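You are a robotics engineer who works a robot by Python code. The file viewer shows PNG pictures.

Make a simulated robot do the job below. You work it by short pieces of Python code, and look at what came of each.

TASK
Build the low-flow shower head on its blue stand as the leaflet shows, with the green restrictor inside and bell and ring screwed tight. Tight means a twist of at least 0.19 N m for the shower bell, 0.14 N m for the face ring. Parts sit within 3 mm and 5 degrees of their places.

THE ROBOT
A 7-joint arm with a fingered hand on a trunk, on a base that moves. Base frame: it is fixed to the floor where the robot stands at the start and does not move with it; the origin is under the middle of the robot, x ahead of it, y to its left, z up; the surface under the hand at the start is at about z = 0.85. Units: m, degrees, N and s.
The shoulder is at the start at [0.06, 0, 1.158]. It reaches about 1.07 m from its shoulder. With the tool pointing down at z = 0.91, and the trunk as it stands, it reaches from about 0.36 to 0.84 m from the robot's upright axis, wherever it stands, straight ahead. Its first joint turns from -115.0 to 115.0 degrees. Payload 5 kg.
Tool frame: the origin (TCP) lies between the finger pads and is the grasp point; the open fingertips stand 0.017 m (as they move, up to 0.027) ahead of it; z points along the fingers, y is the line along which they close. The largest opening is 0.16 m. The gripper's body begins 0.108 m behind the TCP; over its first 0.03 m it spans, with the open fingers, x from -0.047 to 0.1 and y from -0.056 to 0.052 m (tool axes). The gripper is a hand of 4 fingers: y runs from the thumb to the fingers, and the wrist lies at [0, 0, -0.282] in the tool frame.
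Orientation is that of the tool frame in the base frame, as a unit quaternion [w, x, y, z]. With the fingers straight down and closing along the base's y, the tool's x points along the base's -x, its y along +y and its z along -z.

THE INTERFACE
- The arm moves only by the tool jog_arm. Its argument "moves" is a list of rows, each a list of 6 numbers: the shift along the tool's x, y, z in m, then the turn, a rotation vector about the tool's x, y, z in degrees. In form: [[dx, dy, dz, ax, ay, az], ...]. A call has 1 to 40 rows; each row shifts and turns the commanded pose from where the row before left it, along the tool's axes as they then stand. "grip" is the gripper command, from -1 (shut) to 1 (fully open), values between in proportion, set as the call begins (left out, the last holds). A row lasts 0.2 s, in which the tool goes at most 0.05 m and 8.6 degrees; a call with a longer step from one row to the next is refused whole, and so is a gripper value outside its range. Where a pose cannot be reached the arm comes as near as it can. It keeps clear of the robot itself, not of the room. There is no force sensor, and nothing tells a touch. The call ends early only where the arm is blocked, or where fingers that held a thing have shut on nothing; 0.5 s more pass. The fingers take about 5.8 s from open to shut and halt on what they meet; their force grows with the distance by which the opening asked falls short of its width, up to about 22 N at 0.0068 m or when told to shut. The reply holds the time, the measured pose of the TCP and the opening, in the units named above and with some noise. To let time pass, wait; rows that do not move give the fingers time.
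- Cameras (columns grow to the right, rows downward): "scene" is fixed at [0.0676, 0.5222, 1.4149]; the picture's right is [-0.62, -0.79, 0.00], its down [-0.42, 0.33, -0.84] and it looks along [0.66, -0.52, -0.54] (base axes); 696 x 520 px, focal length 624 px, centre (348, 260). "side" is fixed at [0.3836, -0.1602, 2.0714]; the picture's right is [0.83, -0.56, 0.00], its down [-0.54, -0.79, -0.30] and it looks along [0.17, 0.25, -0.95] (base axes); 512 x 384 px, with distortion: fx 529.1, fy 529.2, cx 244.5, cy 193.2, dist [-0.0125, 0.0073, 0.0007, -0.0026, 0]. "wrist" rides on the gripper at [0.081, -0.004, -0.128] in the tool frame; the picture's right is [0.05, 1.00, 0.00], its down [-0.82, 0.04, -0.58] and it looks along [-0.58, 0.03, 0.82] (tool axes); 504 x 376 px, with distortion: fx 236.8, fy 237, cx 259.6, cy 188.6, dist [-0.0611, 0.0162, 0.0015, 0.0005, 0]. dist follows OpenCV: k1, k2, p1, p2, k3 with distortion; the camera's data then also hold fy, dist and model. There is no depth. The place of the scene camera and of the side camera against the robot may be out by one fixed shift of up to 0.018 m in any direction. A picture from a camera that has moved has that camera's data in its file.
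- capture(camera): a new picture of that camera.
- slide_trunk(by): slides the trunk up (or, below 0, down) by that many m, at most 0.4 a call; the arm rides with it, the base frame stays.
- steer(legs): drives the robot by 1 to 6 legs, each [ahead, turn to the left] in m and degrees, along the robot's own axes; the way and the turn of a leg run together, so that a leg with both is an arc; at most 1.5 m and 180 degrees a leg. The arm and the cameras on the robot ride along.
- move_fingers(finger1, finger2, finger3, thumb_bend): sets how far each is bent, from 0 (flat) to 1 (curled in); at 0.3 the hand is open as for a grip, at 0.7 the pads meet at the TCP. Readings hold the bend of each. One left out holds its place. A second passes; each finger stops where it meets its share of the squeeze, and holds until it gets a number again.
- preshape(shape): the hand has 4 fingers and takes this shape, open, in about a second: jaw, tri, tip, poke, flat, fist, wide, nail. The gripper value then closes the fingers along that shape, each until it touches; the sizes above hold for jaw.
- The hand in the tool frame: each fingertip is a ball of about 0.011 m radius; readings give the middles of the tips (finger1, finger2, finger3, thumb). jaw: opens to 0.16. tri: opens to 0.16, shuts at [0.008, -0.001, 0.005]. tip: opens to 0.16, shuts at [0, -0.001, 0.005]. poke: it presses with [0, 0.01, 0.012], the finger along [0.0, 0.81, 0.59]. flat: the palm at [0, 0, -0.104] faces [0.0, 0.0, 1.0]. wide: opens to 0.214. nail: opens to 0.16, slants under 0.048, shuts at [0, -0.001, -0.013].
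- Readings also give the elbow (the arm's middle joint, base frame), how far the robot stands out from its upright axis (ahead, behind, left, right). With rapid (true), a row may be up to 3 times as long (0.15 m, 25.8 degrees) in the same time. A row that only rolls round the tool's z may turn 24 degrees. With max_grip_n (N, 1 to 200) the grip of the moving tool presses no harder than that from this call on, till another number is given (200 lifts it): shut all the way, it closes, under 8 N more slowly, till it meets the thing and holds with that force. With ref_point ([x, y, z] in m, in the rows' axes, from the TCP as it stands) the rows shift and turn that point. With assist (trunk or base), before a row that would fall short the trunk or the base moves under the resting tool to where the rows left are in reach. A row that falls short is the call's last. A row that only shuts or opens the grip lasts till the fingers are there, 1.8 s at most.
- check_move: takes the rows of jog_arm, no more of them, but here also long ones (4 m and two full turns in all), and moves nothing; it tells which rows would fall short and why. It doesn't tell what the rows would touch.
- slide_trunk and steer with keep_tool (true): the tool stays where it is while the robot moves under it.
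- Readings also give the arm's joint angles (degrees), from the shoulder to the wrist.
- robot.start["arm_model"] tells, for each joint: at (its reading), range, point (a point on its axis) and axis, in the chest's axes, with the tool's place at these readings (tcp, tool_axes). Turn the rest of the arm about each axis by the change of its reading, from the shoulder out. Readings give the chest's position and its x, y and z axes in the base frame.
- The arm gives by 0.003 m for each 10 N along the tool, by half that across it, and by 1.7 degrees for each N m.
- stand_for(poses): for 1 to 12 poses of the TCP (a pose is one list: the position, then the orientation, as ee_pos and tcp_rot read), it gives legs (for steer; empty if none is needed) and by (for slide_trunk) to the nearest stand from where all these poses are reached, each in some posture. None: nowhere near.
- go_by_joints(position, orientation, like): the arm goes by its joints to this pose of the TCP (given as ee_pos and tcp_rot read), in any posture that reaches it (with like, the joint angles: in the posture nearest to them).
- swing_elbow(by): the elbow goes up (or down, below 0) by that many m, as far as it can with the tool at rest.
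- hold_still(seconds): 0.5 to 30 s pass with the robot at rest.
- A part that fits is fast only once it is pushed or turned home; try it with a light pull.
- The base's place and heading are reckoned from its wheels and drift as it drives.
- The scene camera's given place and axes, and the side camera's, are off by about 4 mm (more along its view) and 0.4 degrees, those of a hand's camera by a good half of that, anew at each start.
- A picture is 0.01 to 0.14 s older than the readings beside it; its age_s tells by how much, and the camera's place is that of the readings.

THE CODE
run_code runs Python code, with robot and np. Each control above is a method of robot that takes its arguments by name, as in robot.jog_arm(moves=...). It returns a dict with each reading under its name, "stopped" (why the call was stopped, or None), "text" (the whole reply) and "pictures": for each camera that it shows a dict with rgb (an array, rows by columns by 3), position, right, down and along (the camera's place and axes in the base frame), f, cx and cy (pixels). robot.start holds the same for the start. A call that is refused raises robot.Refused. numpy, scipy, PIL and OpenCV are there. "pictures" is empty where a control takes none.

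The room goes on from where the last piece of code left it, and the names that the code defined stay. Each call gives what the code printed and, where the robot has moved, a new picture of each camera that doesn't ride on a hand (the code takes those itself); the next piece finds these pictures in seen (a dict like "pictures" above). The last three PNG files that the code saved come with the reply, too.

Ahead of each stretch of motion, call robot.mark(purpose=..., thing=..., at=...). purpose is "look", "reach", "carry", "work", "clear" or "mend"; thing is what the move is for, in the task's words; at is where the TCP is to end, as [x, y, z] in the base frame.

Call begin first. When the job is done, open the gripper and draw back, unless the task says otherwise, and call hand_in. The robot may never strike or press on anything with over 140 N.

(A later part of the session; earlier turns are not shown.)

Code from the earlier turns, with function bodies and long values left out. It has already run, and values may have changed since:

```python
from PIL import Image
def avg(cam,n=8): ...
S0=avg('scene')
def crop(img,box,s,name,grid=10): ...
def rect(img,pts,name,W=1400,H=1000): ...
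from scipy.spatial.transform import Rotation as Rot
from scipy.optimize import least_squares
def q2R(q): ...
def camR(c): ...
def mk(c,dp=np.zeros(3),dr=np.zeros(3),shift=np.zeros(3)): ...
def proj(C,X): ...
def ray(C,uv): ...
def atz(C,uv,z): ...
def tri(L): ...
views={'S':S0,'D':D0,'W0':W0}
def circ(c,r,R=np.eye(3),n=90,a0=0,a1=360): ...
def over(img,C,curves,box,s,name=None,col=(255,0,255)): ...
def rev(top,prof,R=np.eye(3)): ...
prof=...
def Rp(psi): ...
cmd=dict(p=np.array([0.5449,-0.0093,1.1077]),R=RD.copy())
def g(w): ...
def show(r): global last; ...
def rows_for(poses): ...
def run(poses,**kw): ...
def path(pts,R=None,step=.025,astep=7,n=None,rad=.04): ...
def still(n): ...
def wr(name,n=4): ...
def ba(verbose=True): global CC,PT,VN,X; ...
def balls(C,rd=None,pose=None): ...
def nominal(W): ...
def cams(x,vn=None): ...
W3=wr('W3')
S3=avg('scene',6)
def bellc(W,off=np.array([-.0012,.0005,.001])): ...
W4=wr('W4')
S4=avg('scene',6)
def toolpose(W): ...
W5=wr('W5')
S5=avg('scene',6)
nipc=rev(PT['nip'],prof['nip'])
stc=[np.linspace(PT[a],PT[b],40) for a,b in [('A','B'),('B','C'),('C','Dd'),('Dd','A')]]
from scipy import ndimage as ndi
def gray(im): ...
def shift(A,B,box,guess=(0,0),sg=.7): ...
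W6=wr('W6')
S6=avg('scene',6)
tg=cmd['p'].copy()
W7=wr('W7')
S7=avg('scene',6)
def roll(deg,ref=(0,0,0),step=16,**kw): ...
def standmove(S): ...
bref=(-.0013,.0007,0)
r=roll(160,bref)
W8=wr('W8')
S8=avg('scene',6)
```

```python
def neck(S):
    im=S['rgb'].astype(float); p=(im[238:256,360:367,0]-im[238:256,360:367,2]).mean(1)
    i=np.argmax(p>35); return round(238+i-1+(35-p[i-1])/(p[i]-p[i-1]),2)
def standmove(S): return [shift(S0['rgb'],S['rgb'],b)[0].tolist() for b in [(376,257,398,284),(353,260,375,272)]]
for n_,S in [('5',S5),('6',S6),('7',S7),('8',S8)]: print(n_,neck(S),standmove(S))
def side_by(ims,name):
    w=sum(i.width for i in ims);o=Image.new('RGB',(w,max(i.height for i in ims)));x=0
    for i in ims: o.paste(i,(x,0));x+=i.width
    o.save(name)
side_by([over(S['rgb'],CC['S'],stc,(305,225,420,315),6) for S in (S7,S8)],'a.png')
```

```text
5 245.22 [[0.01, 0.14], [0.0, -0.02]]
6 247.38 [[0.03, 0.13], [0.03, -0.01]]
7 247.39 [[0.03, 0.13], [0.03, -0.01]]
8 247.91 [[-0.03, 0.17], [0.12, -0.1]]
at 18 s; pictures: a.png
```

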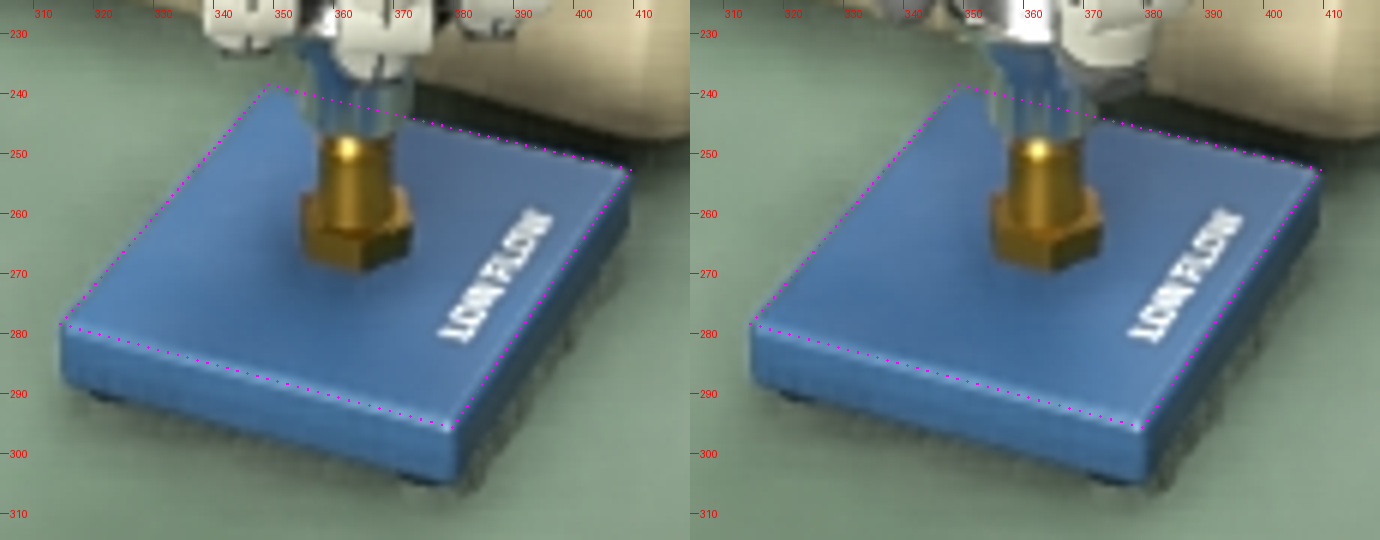

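```python
def chk(name,pic=True):
    global SS
    W=wr(name);S=avg('scene',6);SS[name]=S
    print(last['fingertips'],last.get("joints allow a turn about the tool's z of"),'neck',neck(S),'stand',standmove(S))
    if pic: side_by([over(W['rgb'],CC[name],stc,(170,50,350,225),4),crop(S['rgb'],(320,195,410,295),7,None)],'a.png')
    return W,S
SS={}
r=roll(180,bref); W9,S9=chk('W9')
```

```text
t 21.3 stop None pos [0.7004, -0.002, 0.9581] err mm [ 0.5 -1.   0.6] rot err [-0.09 -0.07  0.37] w 0.0355 j [-35.7, 59.8, -63.2, 80.6, 29.0, 86.1, 138.5]
cam in tool (cmd) [ 0.0817 -0.0053 -0.1282] (read) [ 0.0806 -0.0049 -0.1277]
[[0.0299, 0.0134, 0.0059], [0.0008, 0.0352, 0.0056], [-0.0304, 0.0189, 0.0054], [0.0003, -0.0349, 0.0042]] [80.0, -360.0] neck 248.45 stand [[0.03, 0.09], [0.14, -0.09]]
at 21 s; pictures: scene, side, a.png
```

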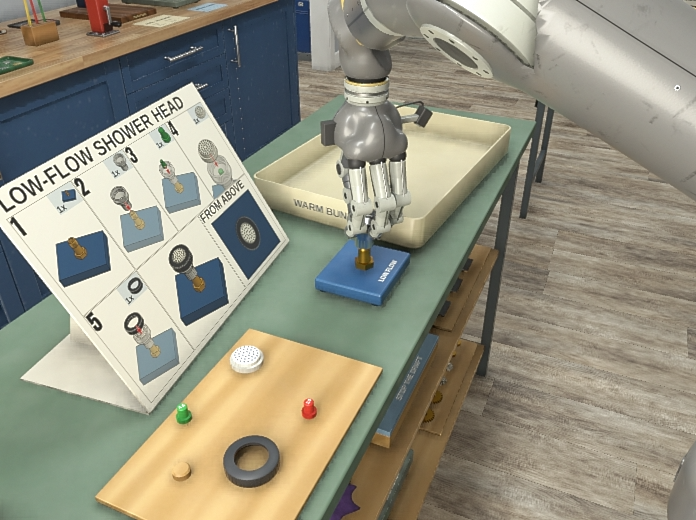

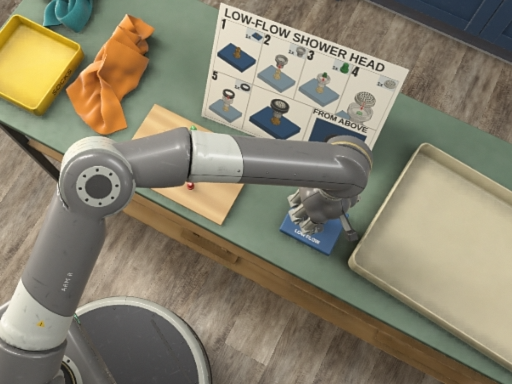

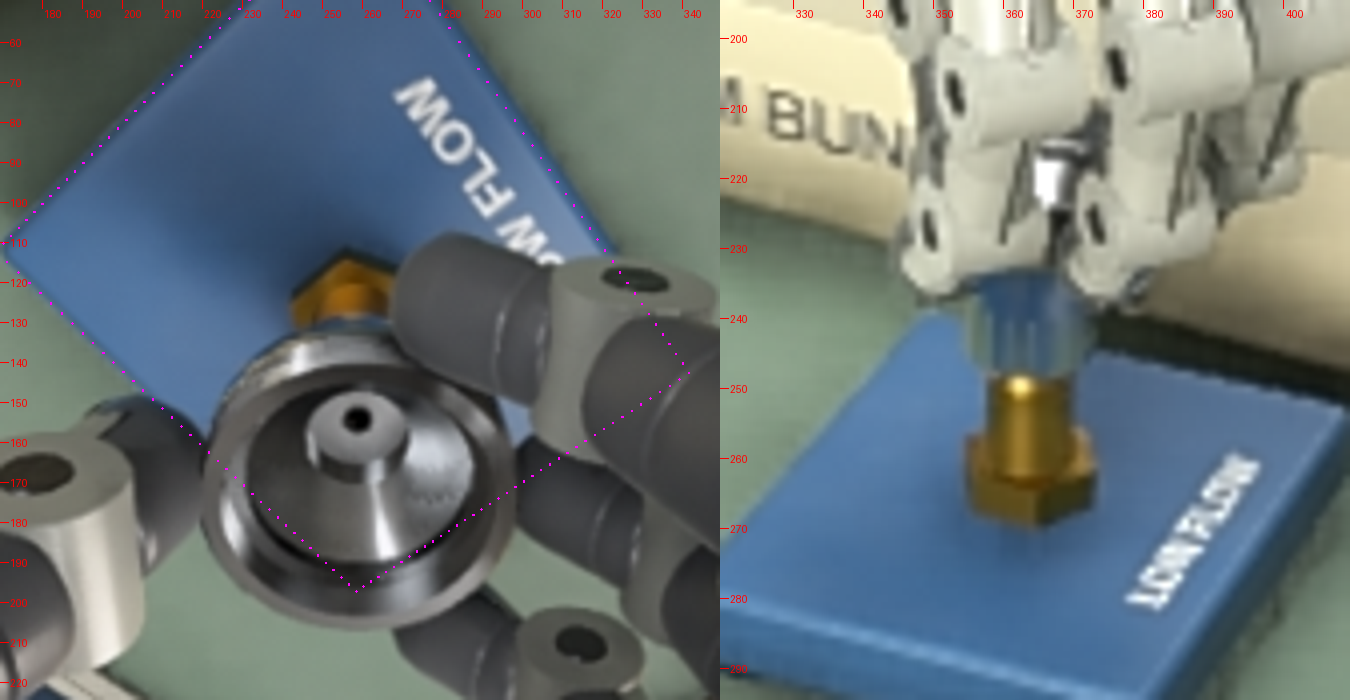

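```python
def screw(deg,ref,dz=0,step=16,pre=0,**kw):
    rows=[[0,0,0,0,0,0]]*pre; rest=deg
    if dz: rows=rows+[[0,0,dz/2,0,0,8*np.sign(deg)]]*2; rest=deg-16*np.sign(deg)
    n=int(np.ceil(abs(rest)/step)); rows=rows+[[0,0,0,0,0,rest/n]]*n
    ref=np.array(ref,float)
    r=robot.jog_arm(moves=[[float(a) for a in x] for x in rows],ref_point=ref.tolist(),**kw)
    c=cmd['p']+cmd['R']@(ref+[0,0,dz]); cmd['R']=cmd['R']@Rot.from_euler('z',deg,degrees=True).as_matrix(); cmd['p']=c-cmd['R']@ref
    show(r)
    if r['stopped']: print(r['text'])
    return r
r=screw(-340,bref,step=23,pre=1,grip=g(.066)); W10,S10=chk('W10')
prof['bell']=[(.0255,-.001),(.0215,0),(.0255,-.009),(.0142,-.046),(.009,-.028)]
bt=np.array([PT['nip'][0],PT['nip'][1],.9576])
over(W10['rgb'],CC['W10'],rev(bt,prof['bell']),(195,105,325,225),8,'b.png')
```

```text
t 25.8 stop None pos [0.6998, 0.0004, 0.957] err mm [ 0.4  1.4 -0.5] rot err [ 0.05  0.15 -0.28] w 0.0664 j [11.3, 43.1, 17.2, 80.9, -32.7, 68.3, -155.1]
cam in tool (cmd) [ 0.0802 -0.0041 -0.1279] (read) [ 0.0819 -0.0043 -0.1282]
[[0.0304, 0.0435, 0.0056], [-0.0002, 0.0438, 0.0065], [-0.0299, 0.043, 0.0062], [0.0001, -0.0458, 0.0041]] [360.0, -20.0] neck 248.48 stand [[0.0, 0.17], [-0.04, 0.01]]
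at 26 s; pictures: scene, side, a.png, b.png
```

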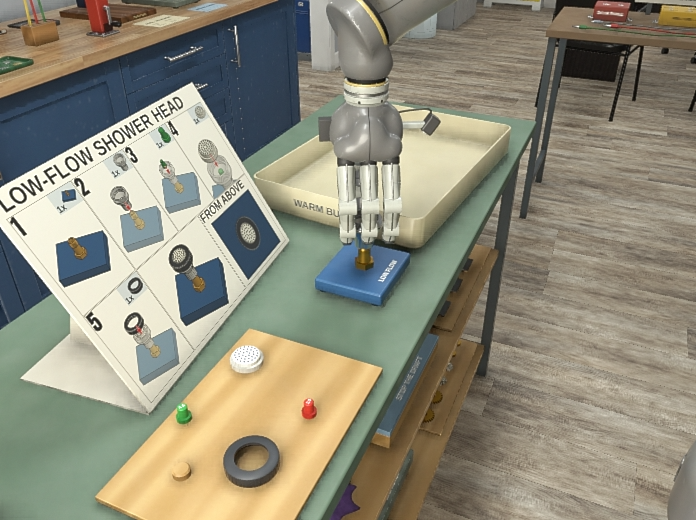

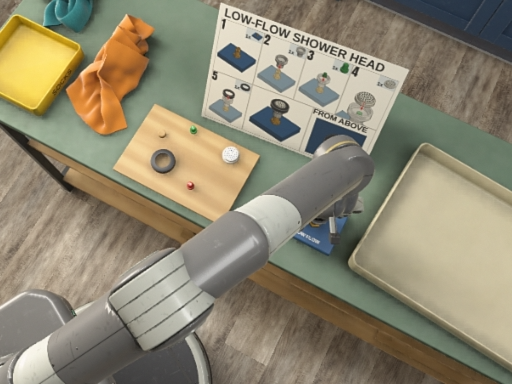

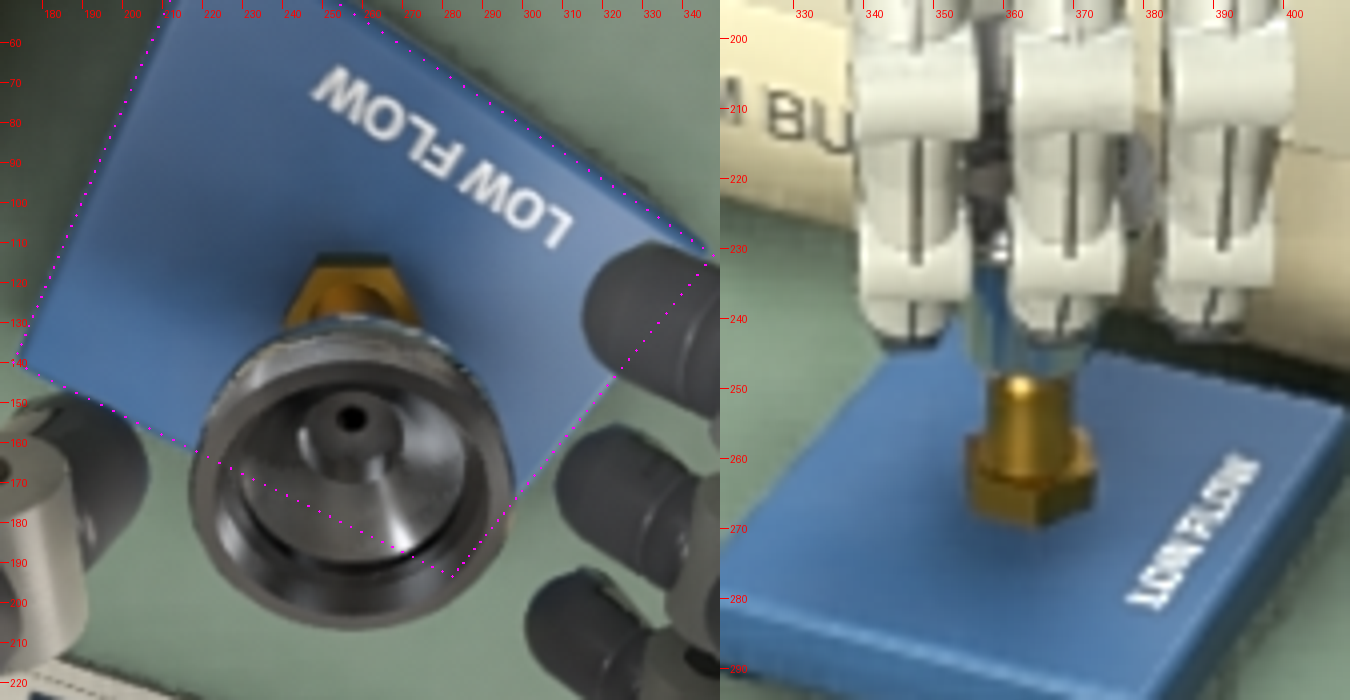

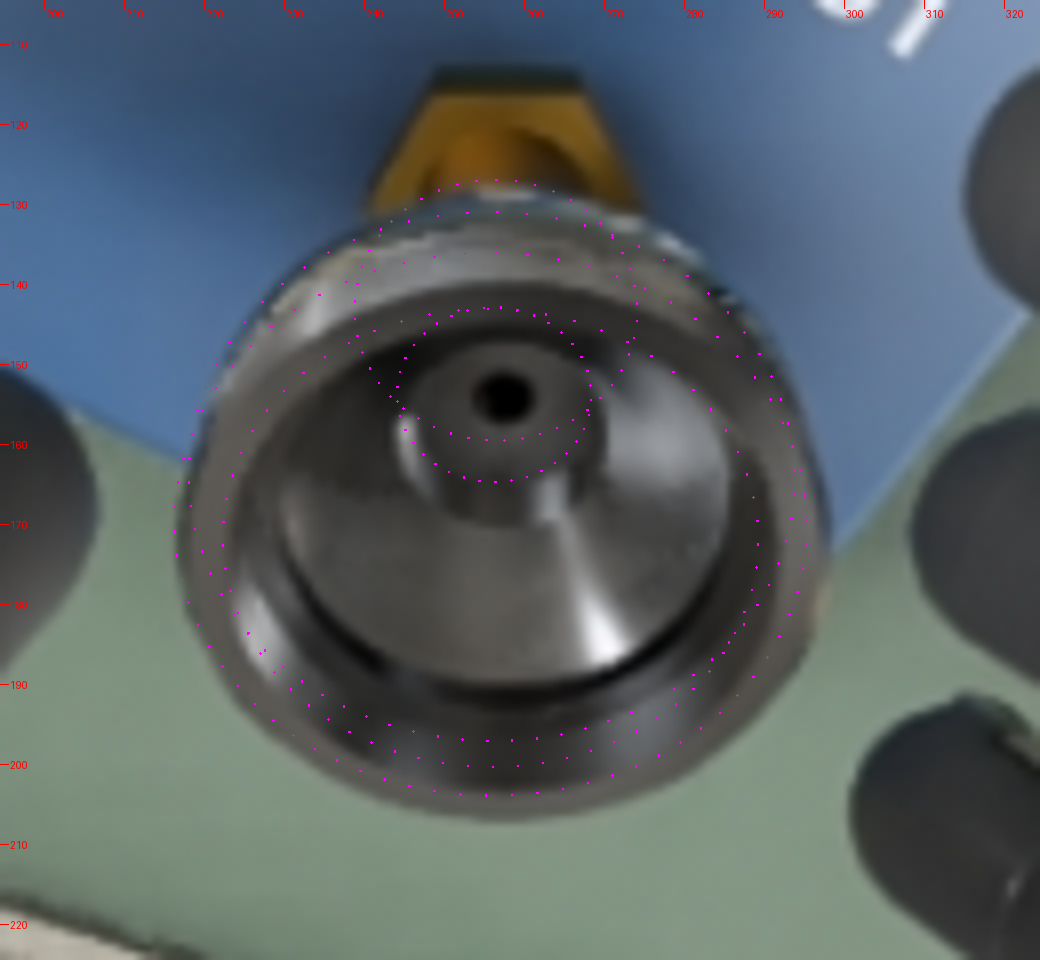

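```python
r=run(still(1),grip=-1,max_grip_n=10); print(r['fingertips'])
W11=wr('W11')
r=screw(180,bref,dz=.002); W12,S12=chk('W12')
```

```text
t 28.4 stop None pos [0.6989, -0.0002, 0.9572] err mm [-0.5  0.8 -0.3] rot err [-0.11  0.2  -0.03] w 0.0367 j [11.2, 43.2, 17.1, 80.9, -32.6, 68.3, -154.8]
[[0.0304, 0.0153, 0.0065], [-0.0005, 0.0337, 0.0061], [-0.0305, 0.0172, 0.0067], [0.0003, -0.0368, 0.0041]]
cam in tool (cmd) [ 0.0803 -0.005  -0.1282] (read) [ 0.0811 -0.0056 -0.1282]
t 31.4 stop None pos [0.7005, 0.0009, 0.9563] err mm [ 0.7 -1.1  0.8] rot err [-0.05 -0.15 -0.03] w 0.0356 j [-15.5, 44.3, -23.8, 80.8, 0.0, 69.3, 3.9]
cam in tool (cmd) [ 0.0805 -0.0027 -0.1283] (read) [ 0.0805 -0.0038 -0.1277]
[[0.0301, 0.0149, 0.0049], [-0.0005, 0.0337, 0.0061], [-0.0305, 0.0172, 0.0067], [0.0002, -0.0358, 0.0039]] [240.0, -200.0] neck 249.0 stand [[0.12, 0.12], [0.51, -0.24]]
at 31 s; pictures: scene, side, a.png
```

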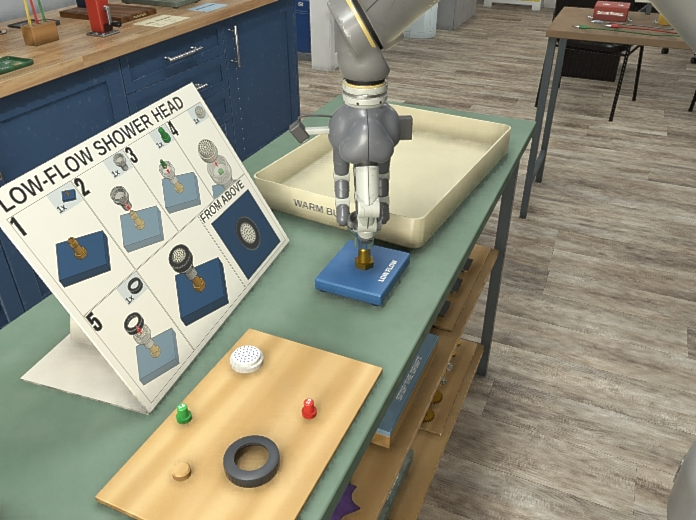

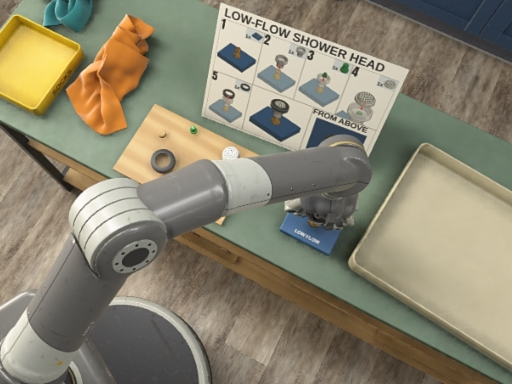

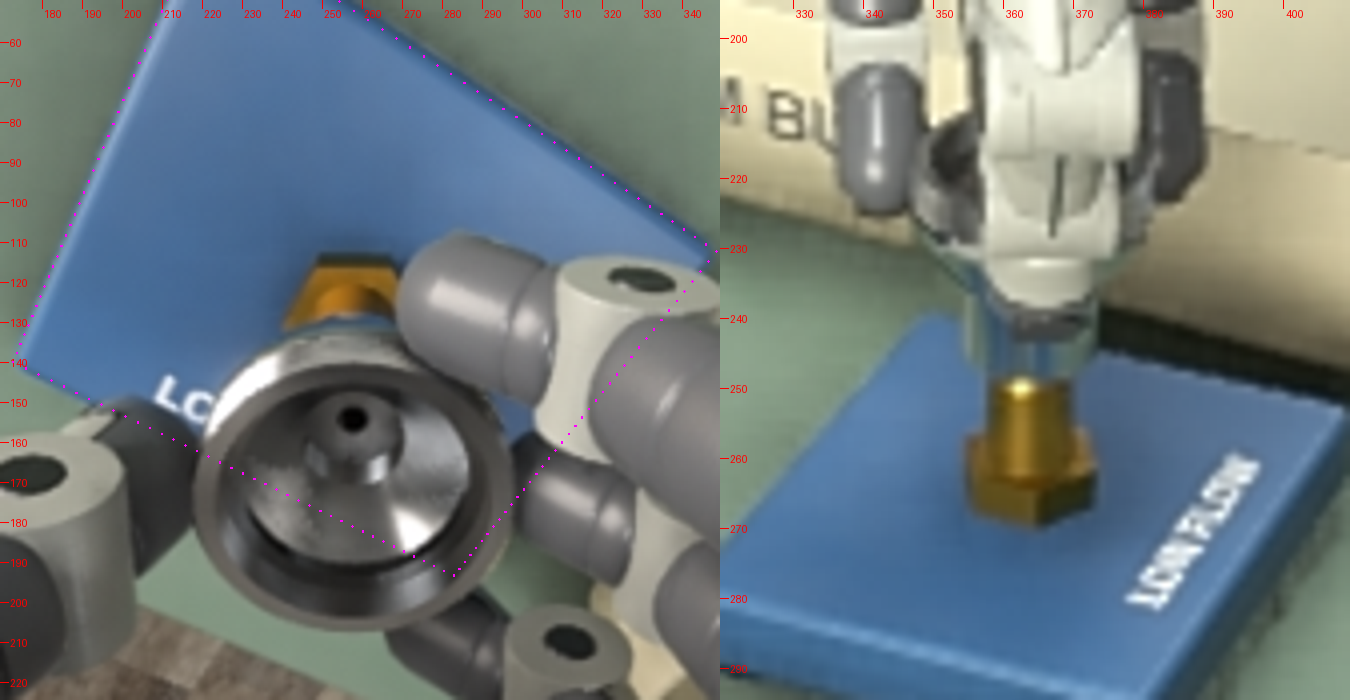

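```python
r=screw(160,bref,dz=.001); W13,S13=chk('W13')
```

```text
t 33.9 stop None pos [0.7005, 0.0004, 0.9549] err mm [0.6 1.4 0.4] rot err [-0.2  -0.3   0.11] w 0.0356 j [-35.6, 60.0, -62.9, 80.7, 29.3, 85.8, 138.3]
cam in tool (cmd) [ 0.0809 -0.0032 -0.1294] (read) [ 0.0816 -0.0027 -0.1294]
[[0.0301, 0.0149, 0.0049], [-0.0005, 0.0337, 0.0061], [-0.0305, 0.0172, 0.0067], [0.0002, -0.0358, 0.0039]] [80.0, -360.0] neck 249.55 stand [[0.02, 0.08], [0.1, -0.07]]
at 34 s; pictures: scene, side, a.png
```

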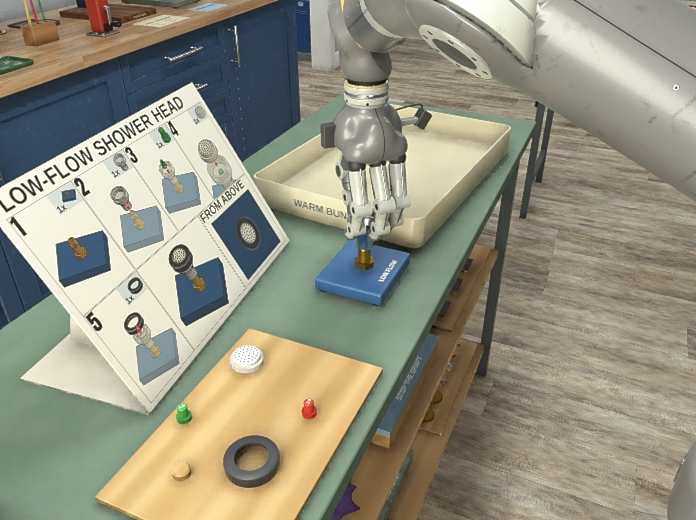

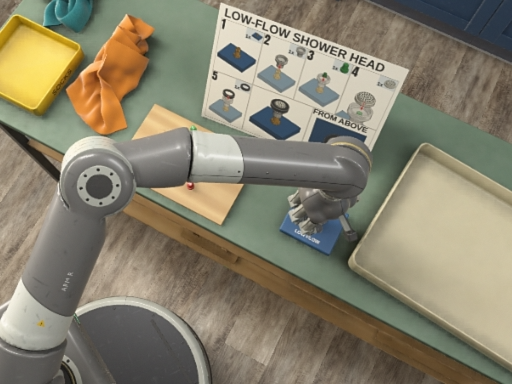

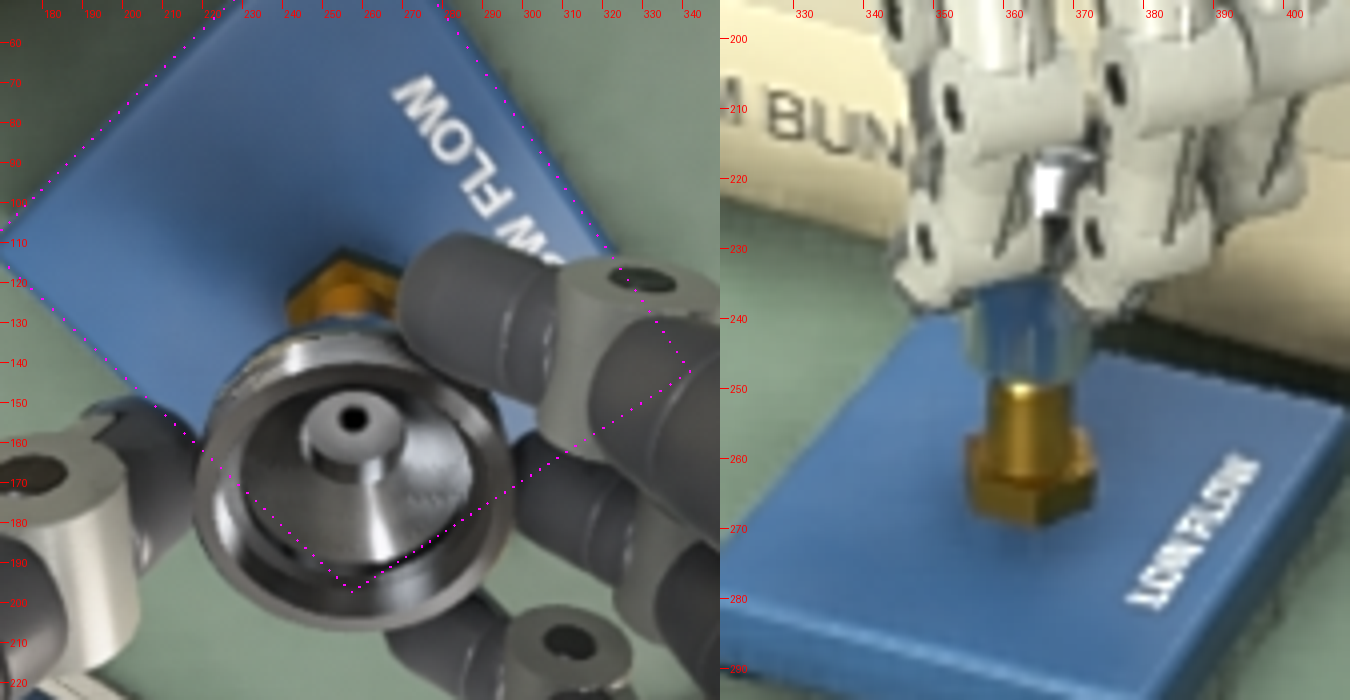

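```python
r=screw(-340,bref,step=23.5,pre=1,dz=-.001,grip=g(.066))
r=run(still(1),grip=-1,max_grip_n=10); print(r['fingertips'])
W14,S14=chk('W14',False)
r=screw(120,bref,dz=.002); W15,S15=chk('W15')
```

```text
t 38.6 stop None pos [0.7005, -0.0019, 0.9548] err mm [ 1.1 -0.9 -0.7] rot err [ 0.1   0.05 -0.44] w 0.0669 j [11.5, 43.3, 17.4, 80.9, -32.6, 67.9, -155.2]
t 42.3 stop None pos [0.7002, -0.0009, 0.9556] err mm [0.8 0.1 0.1] rot err [ 0.    0.   -0.03] w 0.0348 j [11.5, 43.2, 17.3, 81.0, -32.5, 67.9, -154.8]
[[0.0302, 0.0131, 0.0072], [-0.0001, 0.0358, 0.0062], [-0.0296, 0.0207, 0.0063], [-0.0003, -0.0348, 0.0042]]
cam in tool (cmd) [ 0.0811 -0.006  -0.1283] (read) [ 0.0816 -0.0053 -0.1282]
[[0.0302, 0.0131, 0.0072], [-0.0001, 0.0358, 0.0062], [-0.0296, 0.0207, 0.0063], [-0.0003, -0.0348, 0.0042]] [360.0, -20.0] neck 249.58 stand [[0.04, 0.12], [-0.09, -0.02]]
t 44.7 stop None pos [0.6997, 0.0014, 0.9539] err mm [1.3 0.  0.4] rot err [0.06 0.1  0.09] w 0.0337 j [-6.2, 42.4, -9.3, 81.2, -10.8, 66.9, -48.0]
cam in tool (cmd) [ 0.0809 -0.0033 -0.1285] (read) [ 0.0816 -0.0048 -0.128 ]
[[0.03, 0.0118, 0.0068], [0.0002, 0.0346, 0.0062], [-0.0299, 0.0188, 0.0063], [-0.0003, -0.0348, 0.0042]] [300.0, -140.0] neck 249.86 stand [[0.02, 0.07], [-0.15, -0.03]]
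at 45 s; pictures: scene, side, a.png
```

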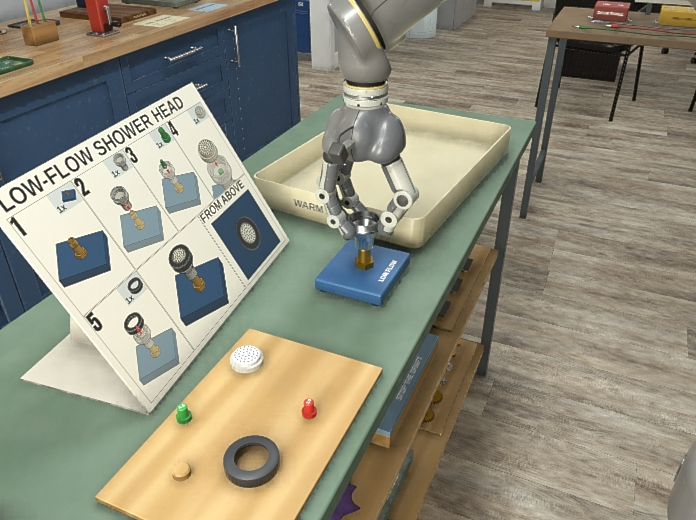

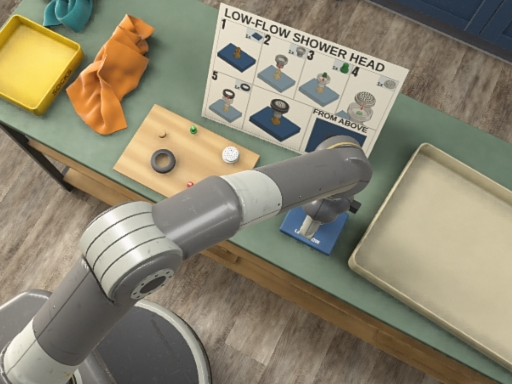

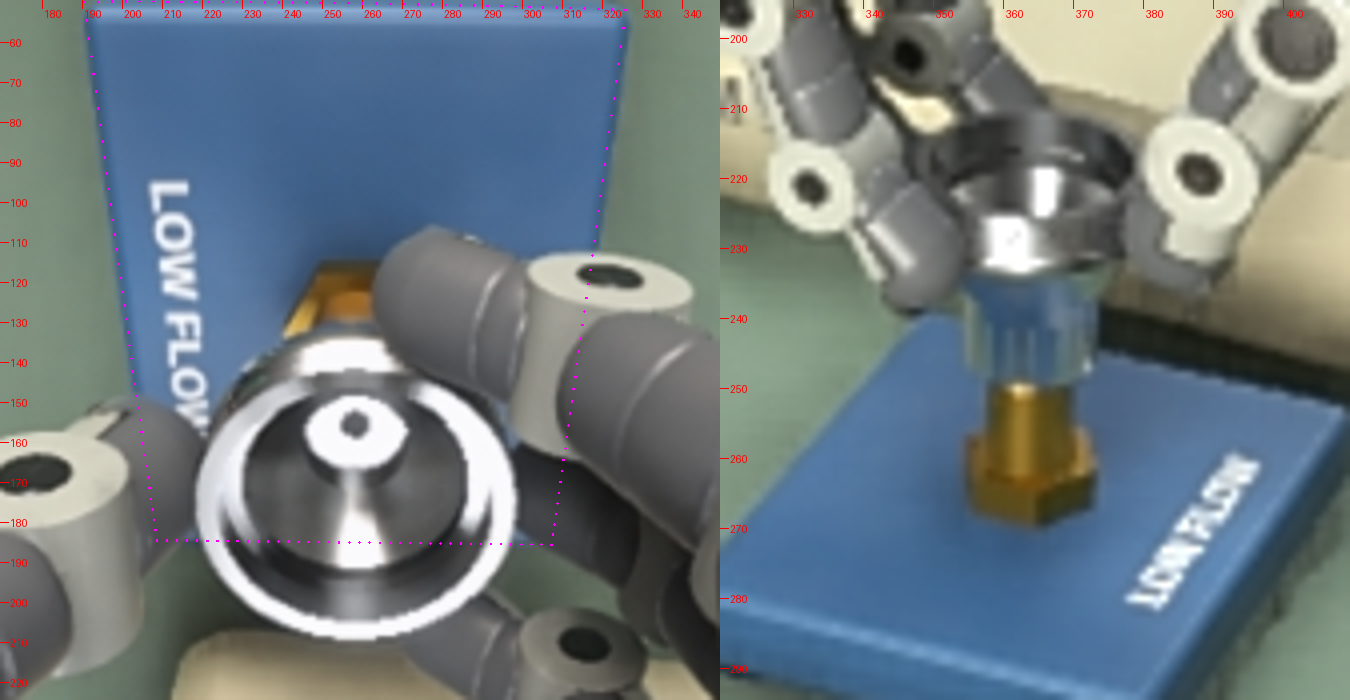

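```python
def hole(W,c=(257.5,154.5)):
    gI=gray(W['rgb']); 
    vv,uu=np.mgrid[int(c[1])-6:int(c[1])+8,int(c[0])-6:int(c[0])+8]; m=((uu-c[0])**2+(vv-c[1])**2)<36
    u,v,t=uu[m],vv[m],gI[vv,uu][m]
    f=lambda x:(x[4]+(x[5]-x[4])/(1+np.exp(-(np.hypot(u-x[0],(v-x[1])/x[3])-x[2])/.5))-t)
    return np.round(least_squares(f,[c[0],c[1],3.5,.85,t.min(),t.max()]).x[:4],2)
for k in ['W7','W8','W9','W10','W11','W12','W13','W14','W15']: print(k,hole(views[k]))
side_by([crop(SS[k]['rgb'],(348,225,380,272),10,None) for k in ('W12','W13','W14','W15')],'a.png')
side_by([crop(views[k]['rgb'],(195,100,325,230),5,None) for k in ('W14','W15')],'b.png')
for k in ('W12','W13','W14','W15'): print(np.round(SS[k]['rgb'][246:256,361:365].astype(float).mean(1)[:,0]))
```

```text
W7 [258.77 154.53   3.66   0.82]
W8 [258.48 154.27   3.66   0.89]
W9 [258.97 154.42   3.37   0.93]
W10 [257.49 154.14   3.78   0.82]
W11 [256.95 154.21   3.86   0.83]
W12 [257.67 154.15   3.7    0.87]
W13 [257.94 154.28   3.51   0.9 ]
W14 [259.49 155.41   3.6    0.82]
W15 [258.31 155.68   3.47   0.93]
[ 74.  77.  88. 156. 219. 168. 131. 133. 132. 136.]
[ 75.  75.  80. 112. 208. 163. 127. 129. 131. 134.]
[ 77.  79.  80. 110. 208. 163. 127. 130. 131. 134.]
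[ 75.  76.  80. 106. 189. 161. 133. 134. 134. 136.]
at 45 s; pictures: a.png, b.png
```

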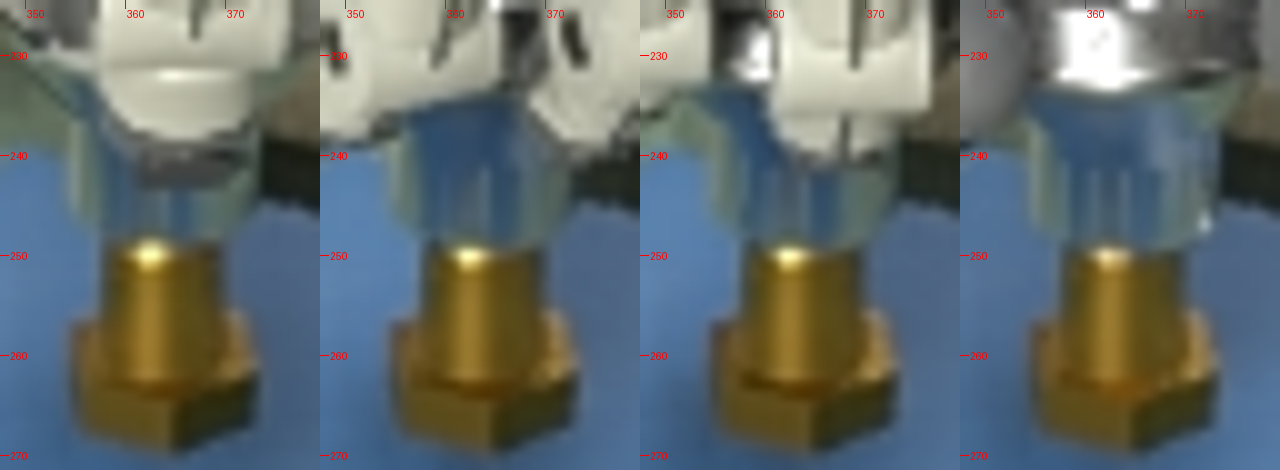

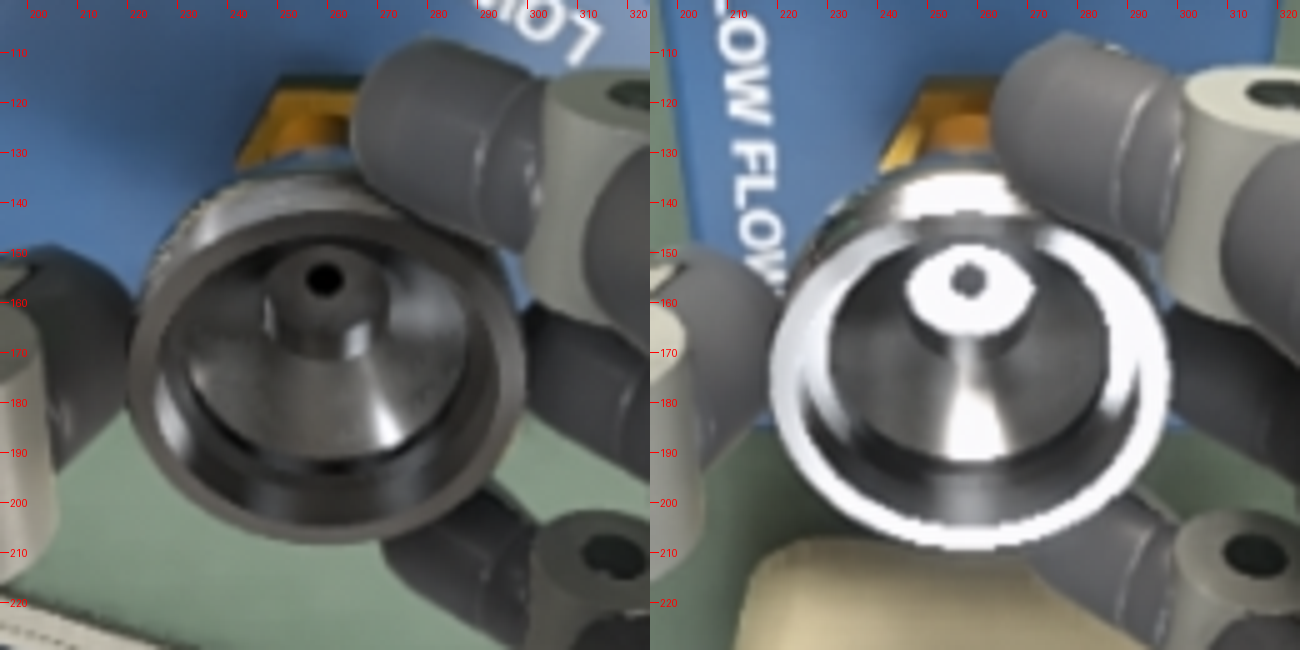

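```python
r=screw(70,bref,step=12); W16,S16=chk('W16'); print(hole(W16))
side_by([crop(SS[k]['rgb'],(348,225,380,272),10,None) for k in ('W13','W14','W15','W16')],'b.png')
for k in ('W14','W15','W16'): print(np.round(SS[k]['rgb'][246:256,361:365].astype(float).mean(1)[:,0]))
```

```text
t 46.8 stop None pos [0.7007, 0.0022, 0.9554] err mm [0.7 0.3 1.9] rot err [0.21 0.09 0.08] w 0.0337 j [-17.4, 45.1, -27.0, 80.9, 3.1, 69.7, 11.6]
cam in tool (cmd) [ 0.0816 -0.0041 -0.1292] (read) [ 0.0811 -0.005  -0.1272]
[[0.0297, 0.0126, 0.0067], [-0.0003, 0.0358, 0.0061], [-0.0303, 0.0199, 0.0053], [-0.0003, -0.0348, 0.0042]] [230.0, -210.0] neck 250.07 stand [[0.23, 0.06], [0.48, -0.23]]
[259.56 155.7    3.58   0.84]
[ 77.  79.  80. 110. 208. 163. 127. 130. 131. 134.]
[ 75.  76.  80. 106. 189. 161. 133. 134. 134. 136.]
[ 66.  66.  68.  90. 171. 178. 140. 138. 136. 136.]
at 47 s; pictures: scene, side, a.png, b.png
```

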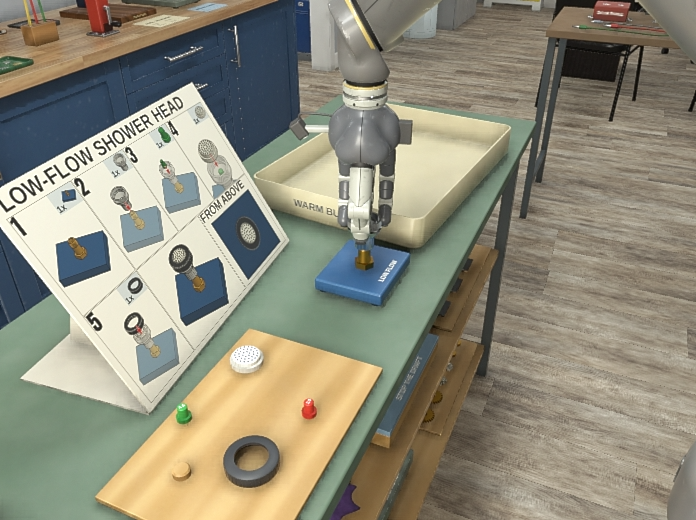

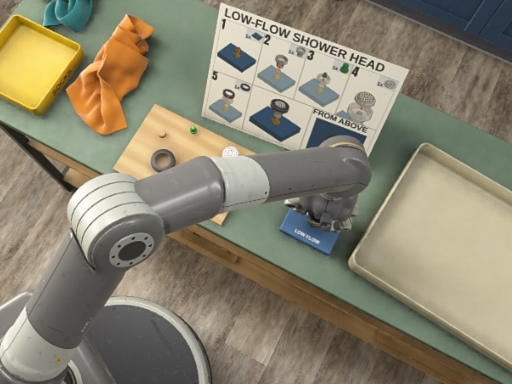

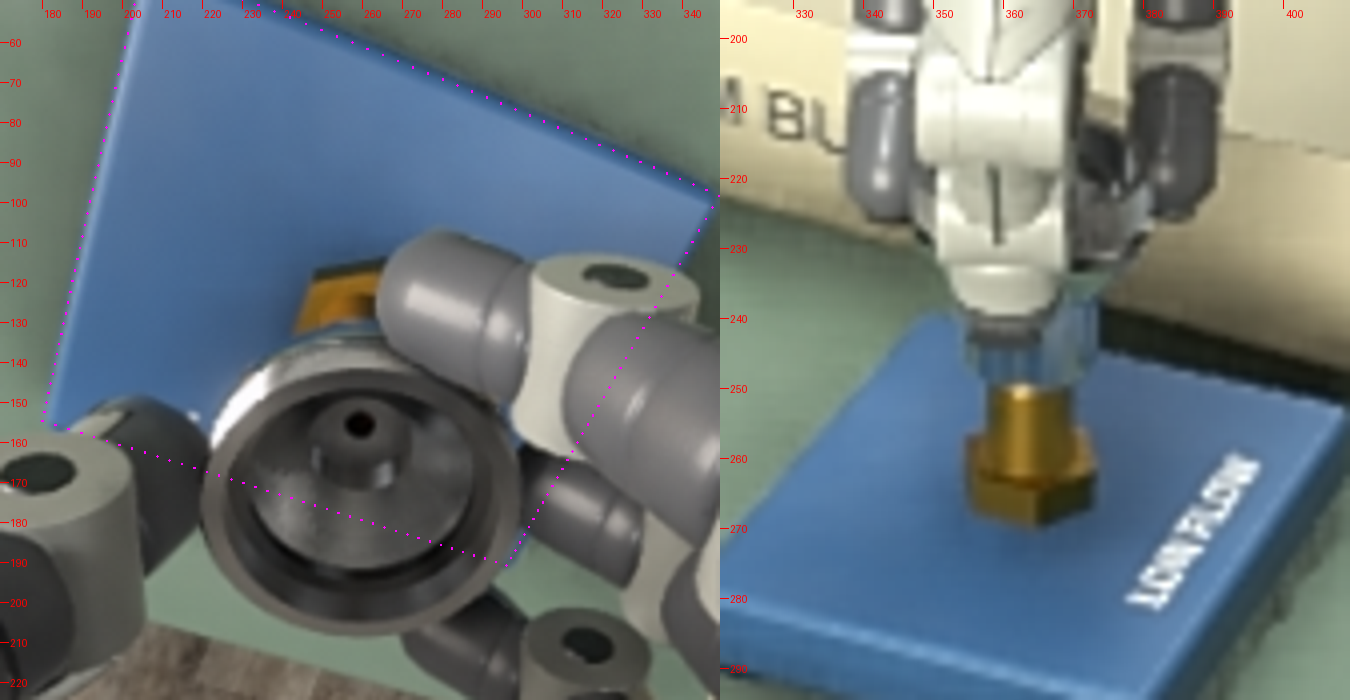

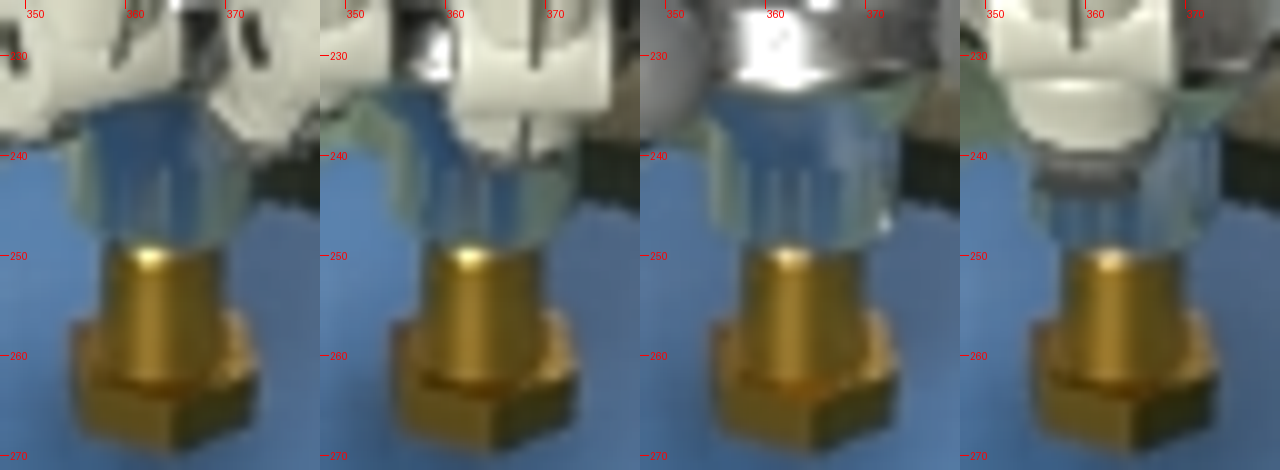

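```python
r=screw(75,bref,step=12.5); W17,S17=chk('W17'); print(hole(W17))
side_by([crop(SS[k]['rgb'],(348,225,380,272),8,None) for k in ('W14','W15','W16','W17')],'b.png')
for k in ('W16','W17'): print(np.round(SS[k]['rgb'][246:256,361:365].astype(float).mean(1)[:,0]))
```

```text
t 48.4 stop None pos [0.7022, -0.0001, 0.954] err mm [ 1.1 -0.5  0.5] rot err [ 0.19 -0.17  0.13] w 0.0343 j [-27.5, 50.9, -44.9, 80.5, 16.6, 75.6, 75.6]
cam in tool (cmd) [ 0.0813 -0.0021 -0.1279] (read) [ 0.0796 -0.0026 -0.1276]
[[0.03, 0.012, 0.0065], [-0.0005, 0.0343, 0.0059], [-0.0303, 0.0199, 0.0053], [-0.0003, -0.0348, 0.0042]] [160.0, -290.0] neck 250.53 stand [[0.06, 0.03], [0.35, -0.04]]
[259.41 155.68   3.54   0.9 ]
[ 66.  66.  68.  90. 171. 178. 140. 138. 136. 136.]
[ 72.  74.  76.  83. 116. 180. 142. 139. 137. 137.]
at 48 s; pictures: scene, side, a.png, b.png
```

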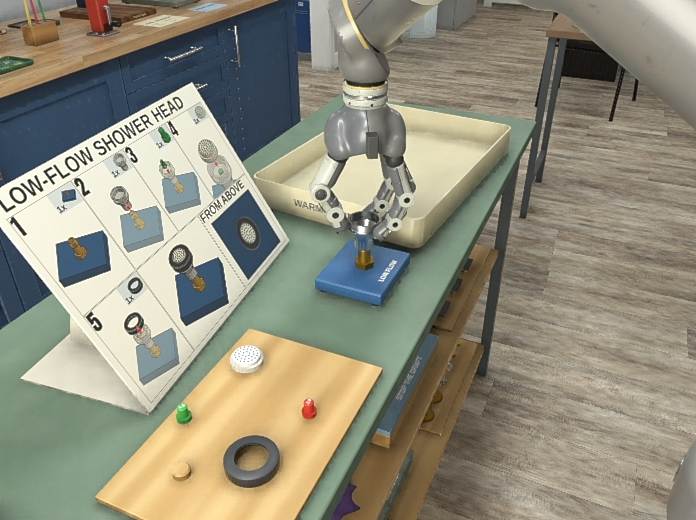

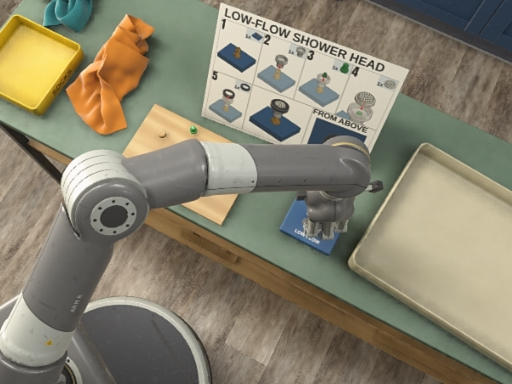

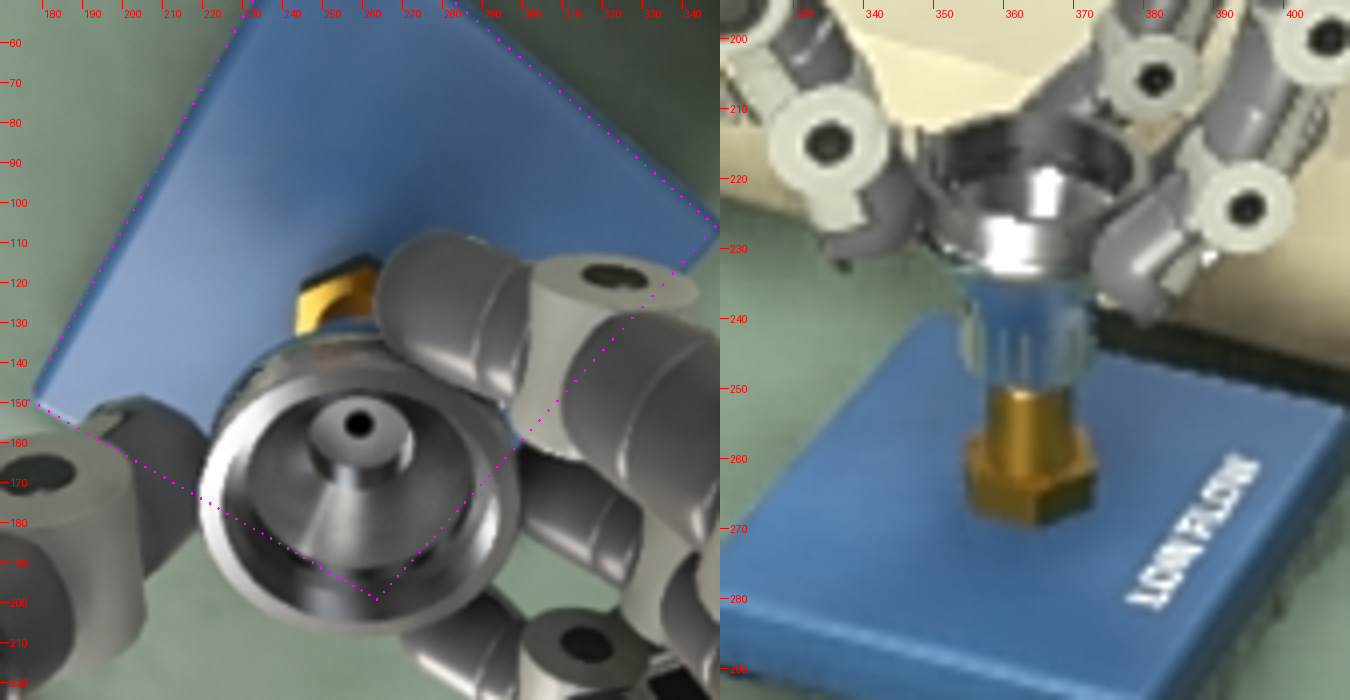

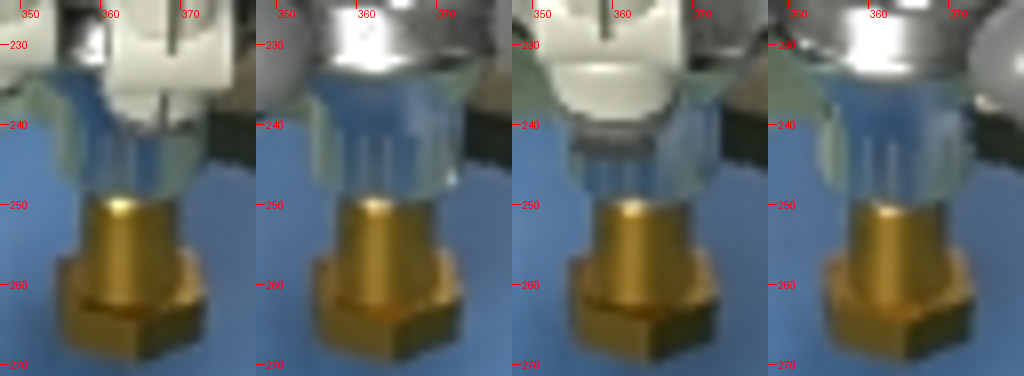

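```python
r=screw(80,bref,step=11,dz=.001); W18,S18=chk('W18'); print(hole(W18))
side_by([crop(SS[k]['rgb'],(348,225,380,272),8,None) for k in ('W13','W16','W17','W18')],'b.png')
for k in ('W17','W18'): print(np.round(SS[k]['rgb'][246:256,361:365].astype(float).mean(1)[:,0]))
```

```text
t 50.3 stop None pos [0.6995, -0.0015, 0.9531] err mm [-0.3 -0.5  0.6] rot err [ 0.16 -0.03  0.04] w 0.0345 j [-36.3, 60.5, -63.9, 81.3, 30.3, 85.6, 142.8]
cam in tool (cmd) [ 0.0803 -0.0042 -0.1277] (read) [ 0.0797 -0.0047 -0.1271]
[[0.03, 0.012, 0.0065], [-0.0005, 0.0343, 0.0059], [-0.0292, 0.0194, 0.0062], [-0.0003, -0.0348, 0.0042]] [80.0, -360.0] neck 251.02 stand [[0.03, 0.08], [0.11, -0.04]]
[258.96 155.57   3.44   0.91]
[ 72.  74.  76.  83. 116. 180. 142. 139. 137. 137.]
[ 76.  77.  78.  82.  94. 114. 131. 136. 136. 136.]
at 50 s; pictures: scene, side, a.png, b.png
```

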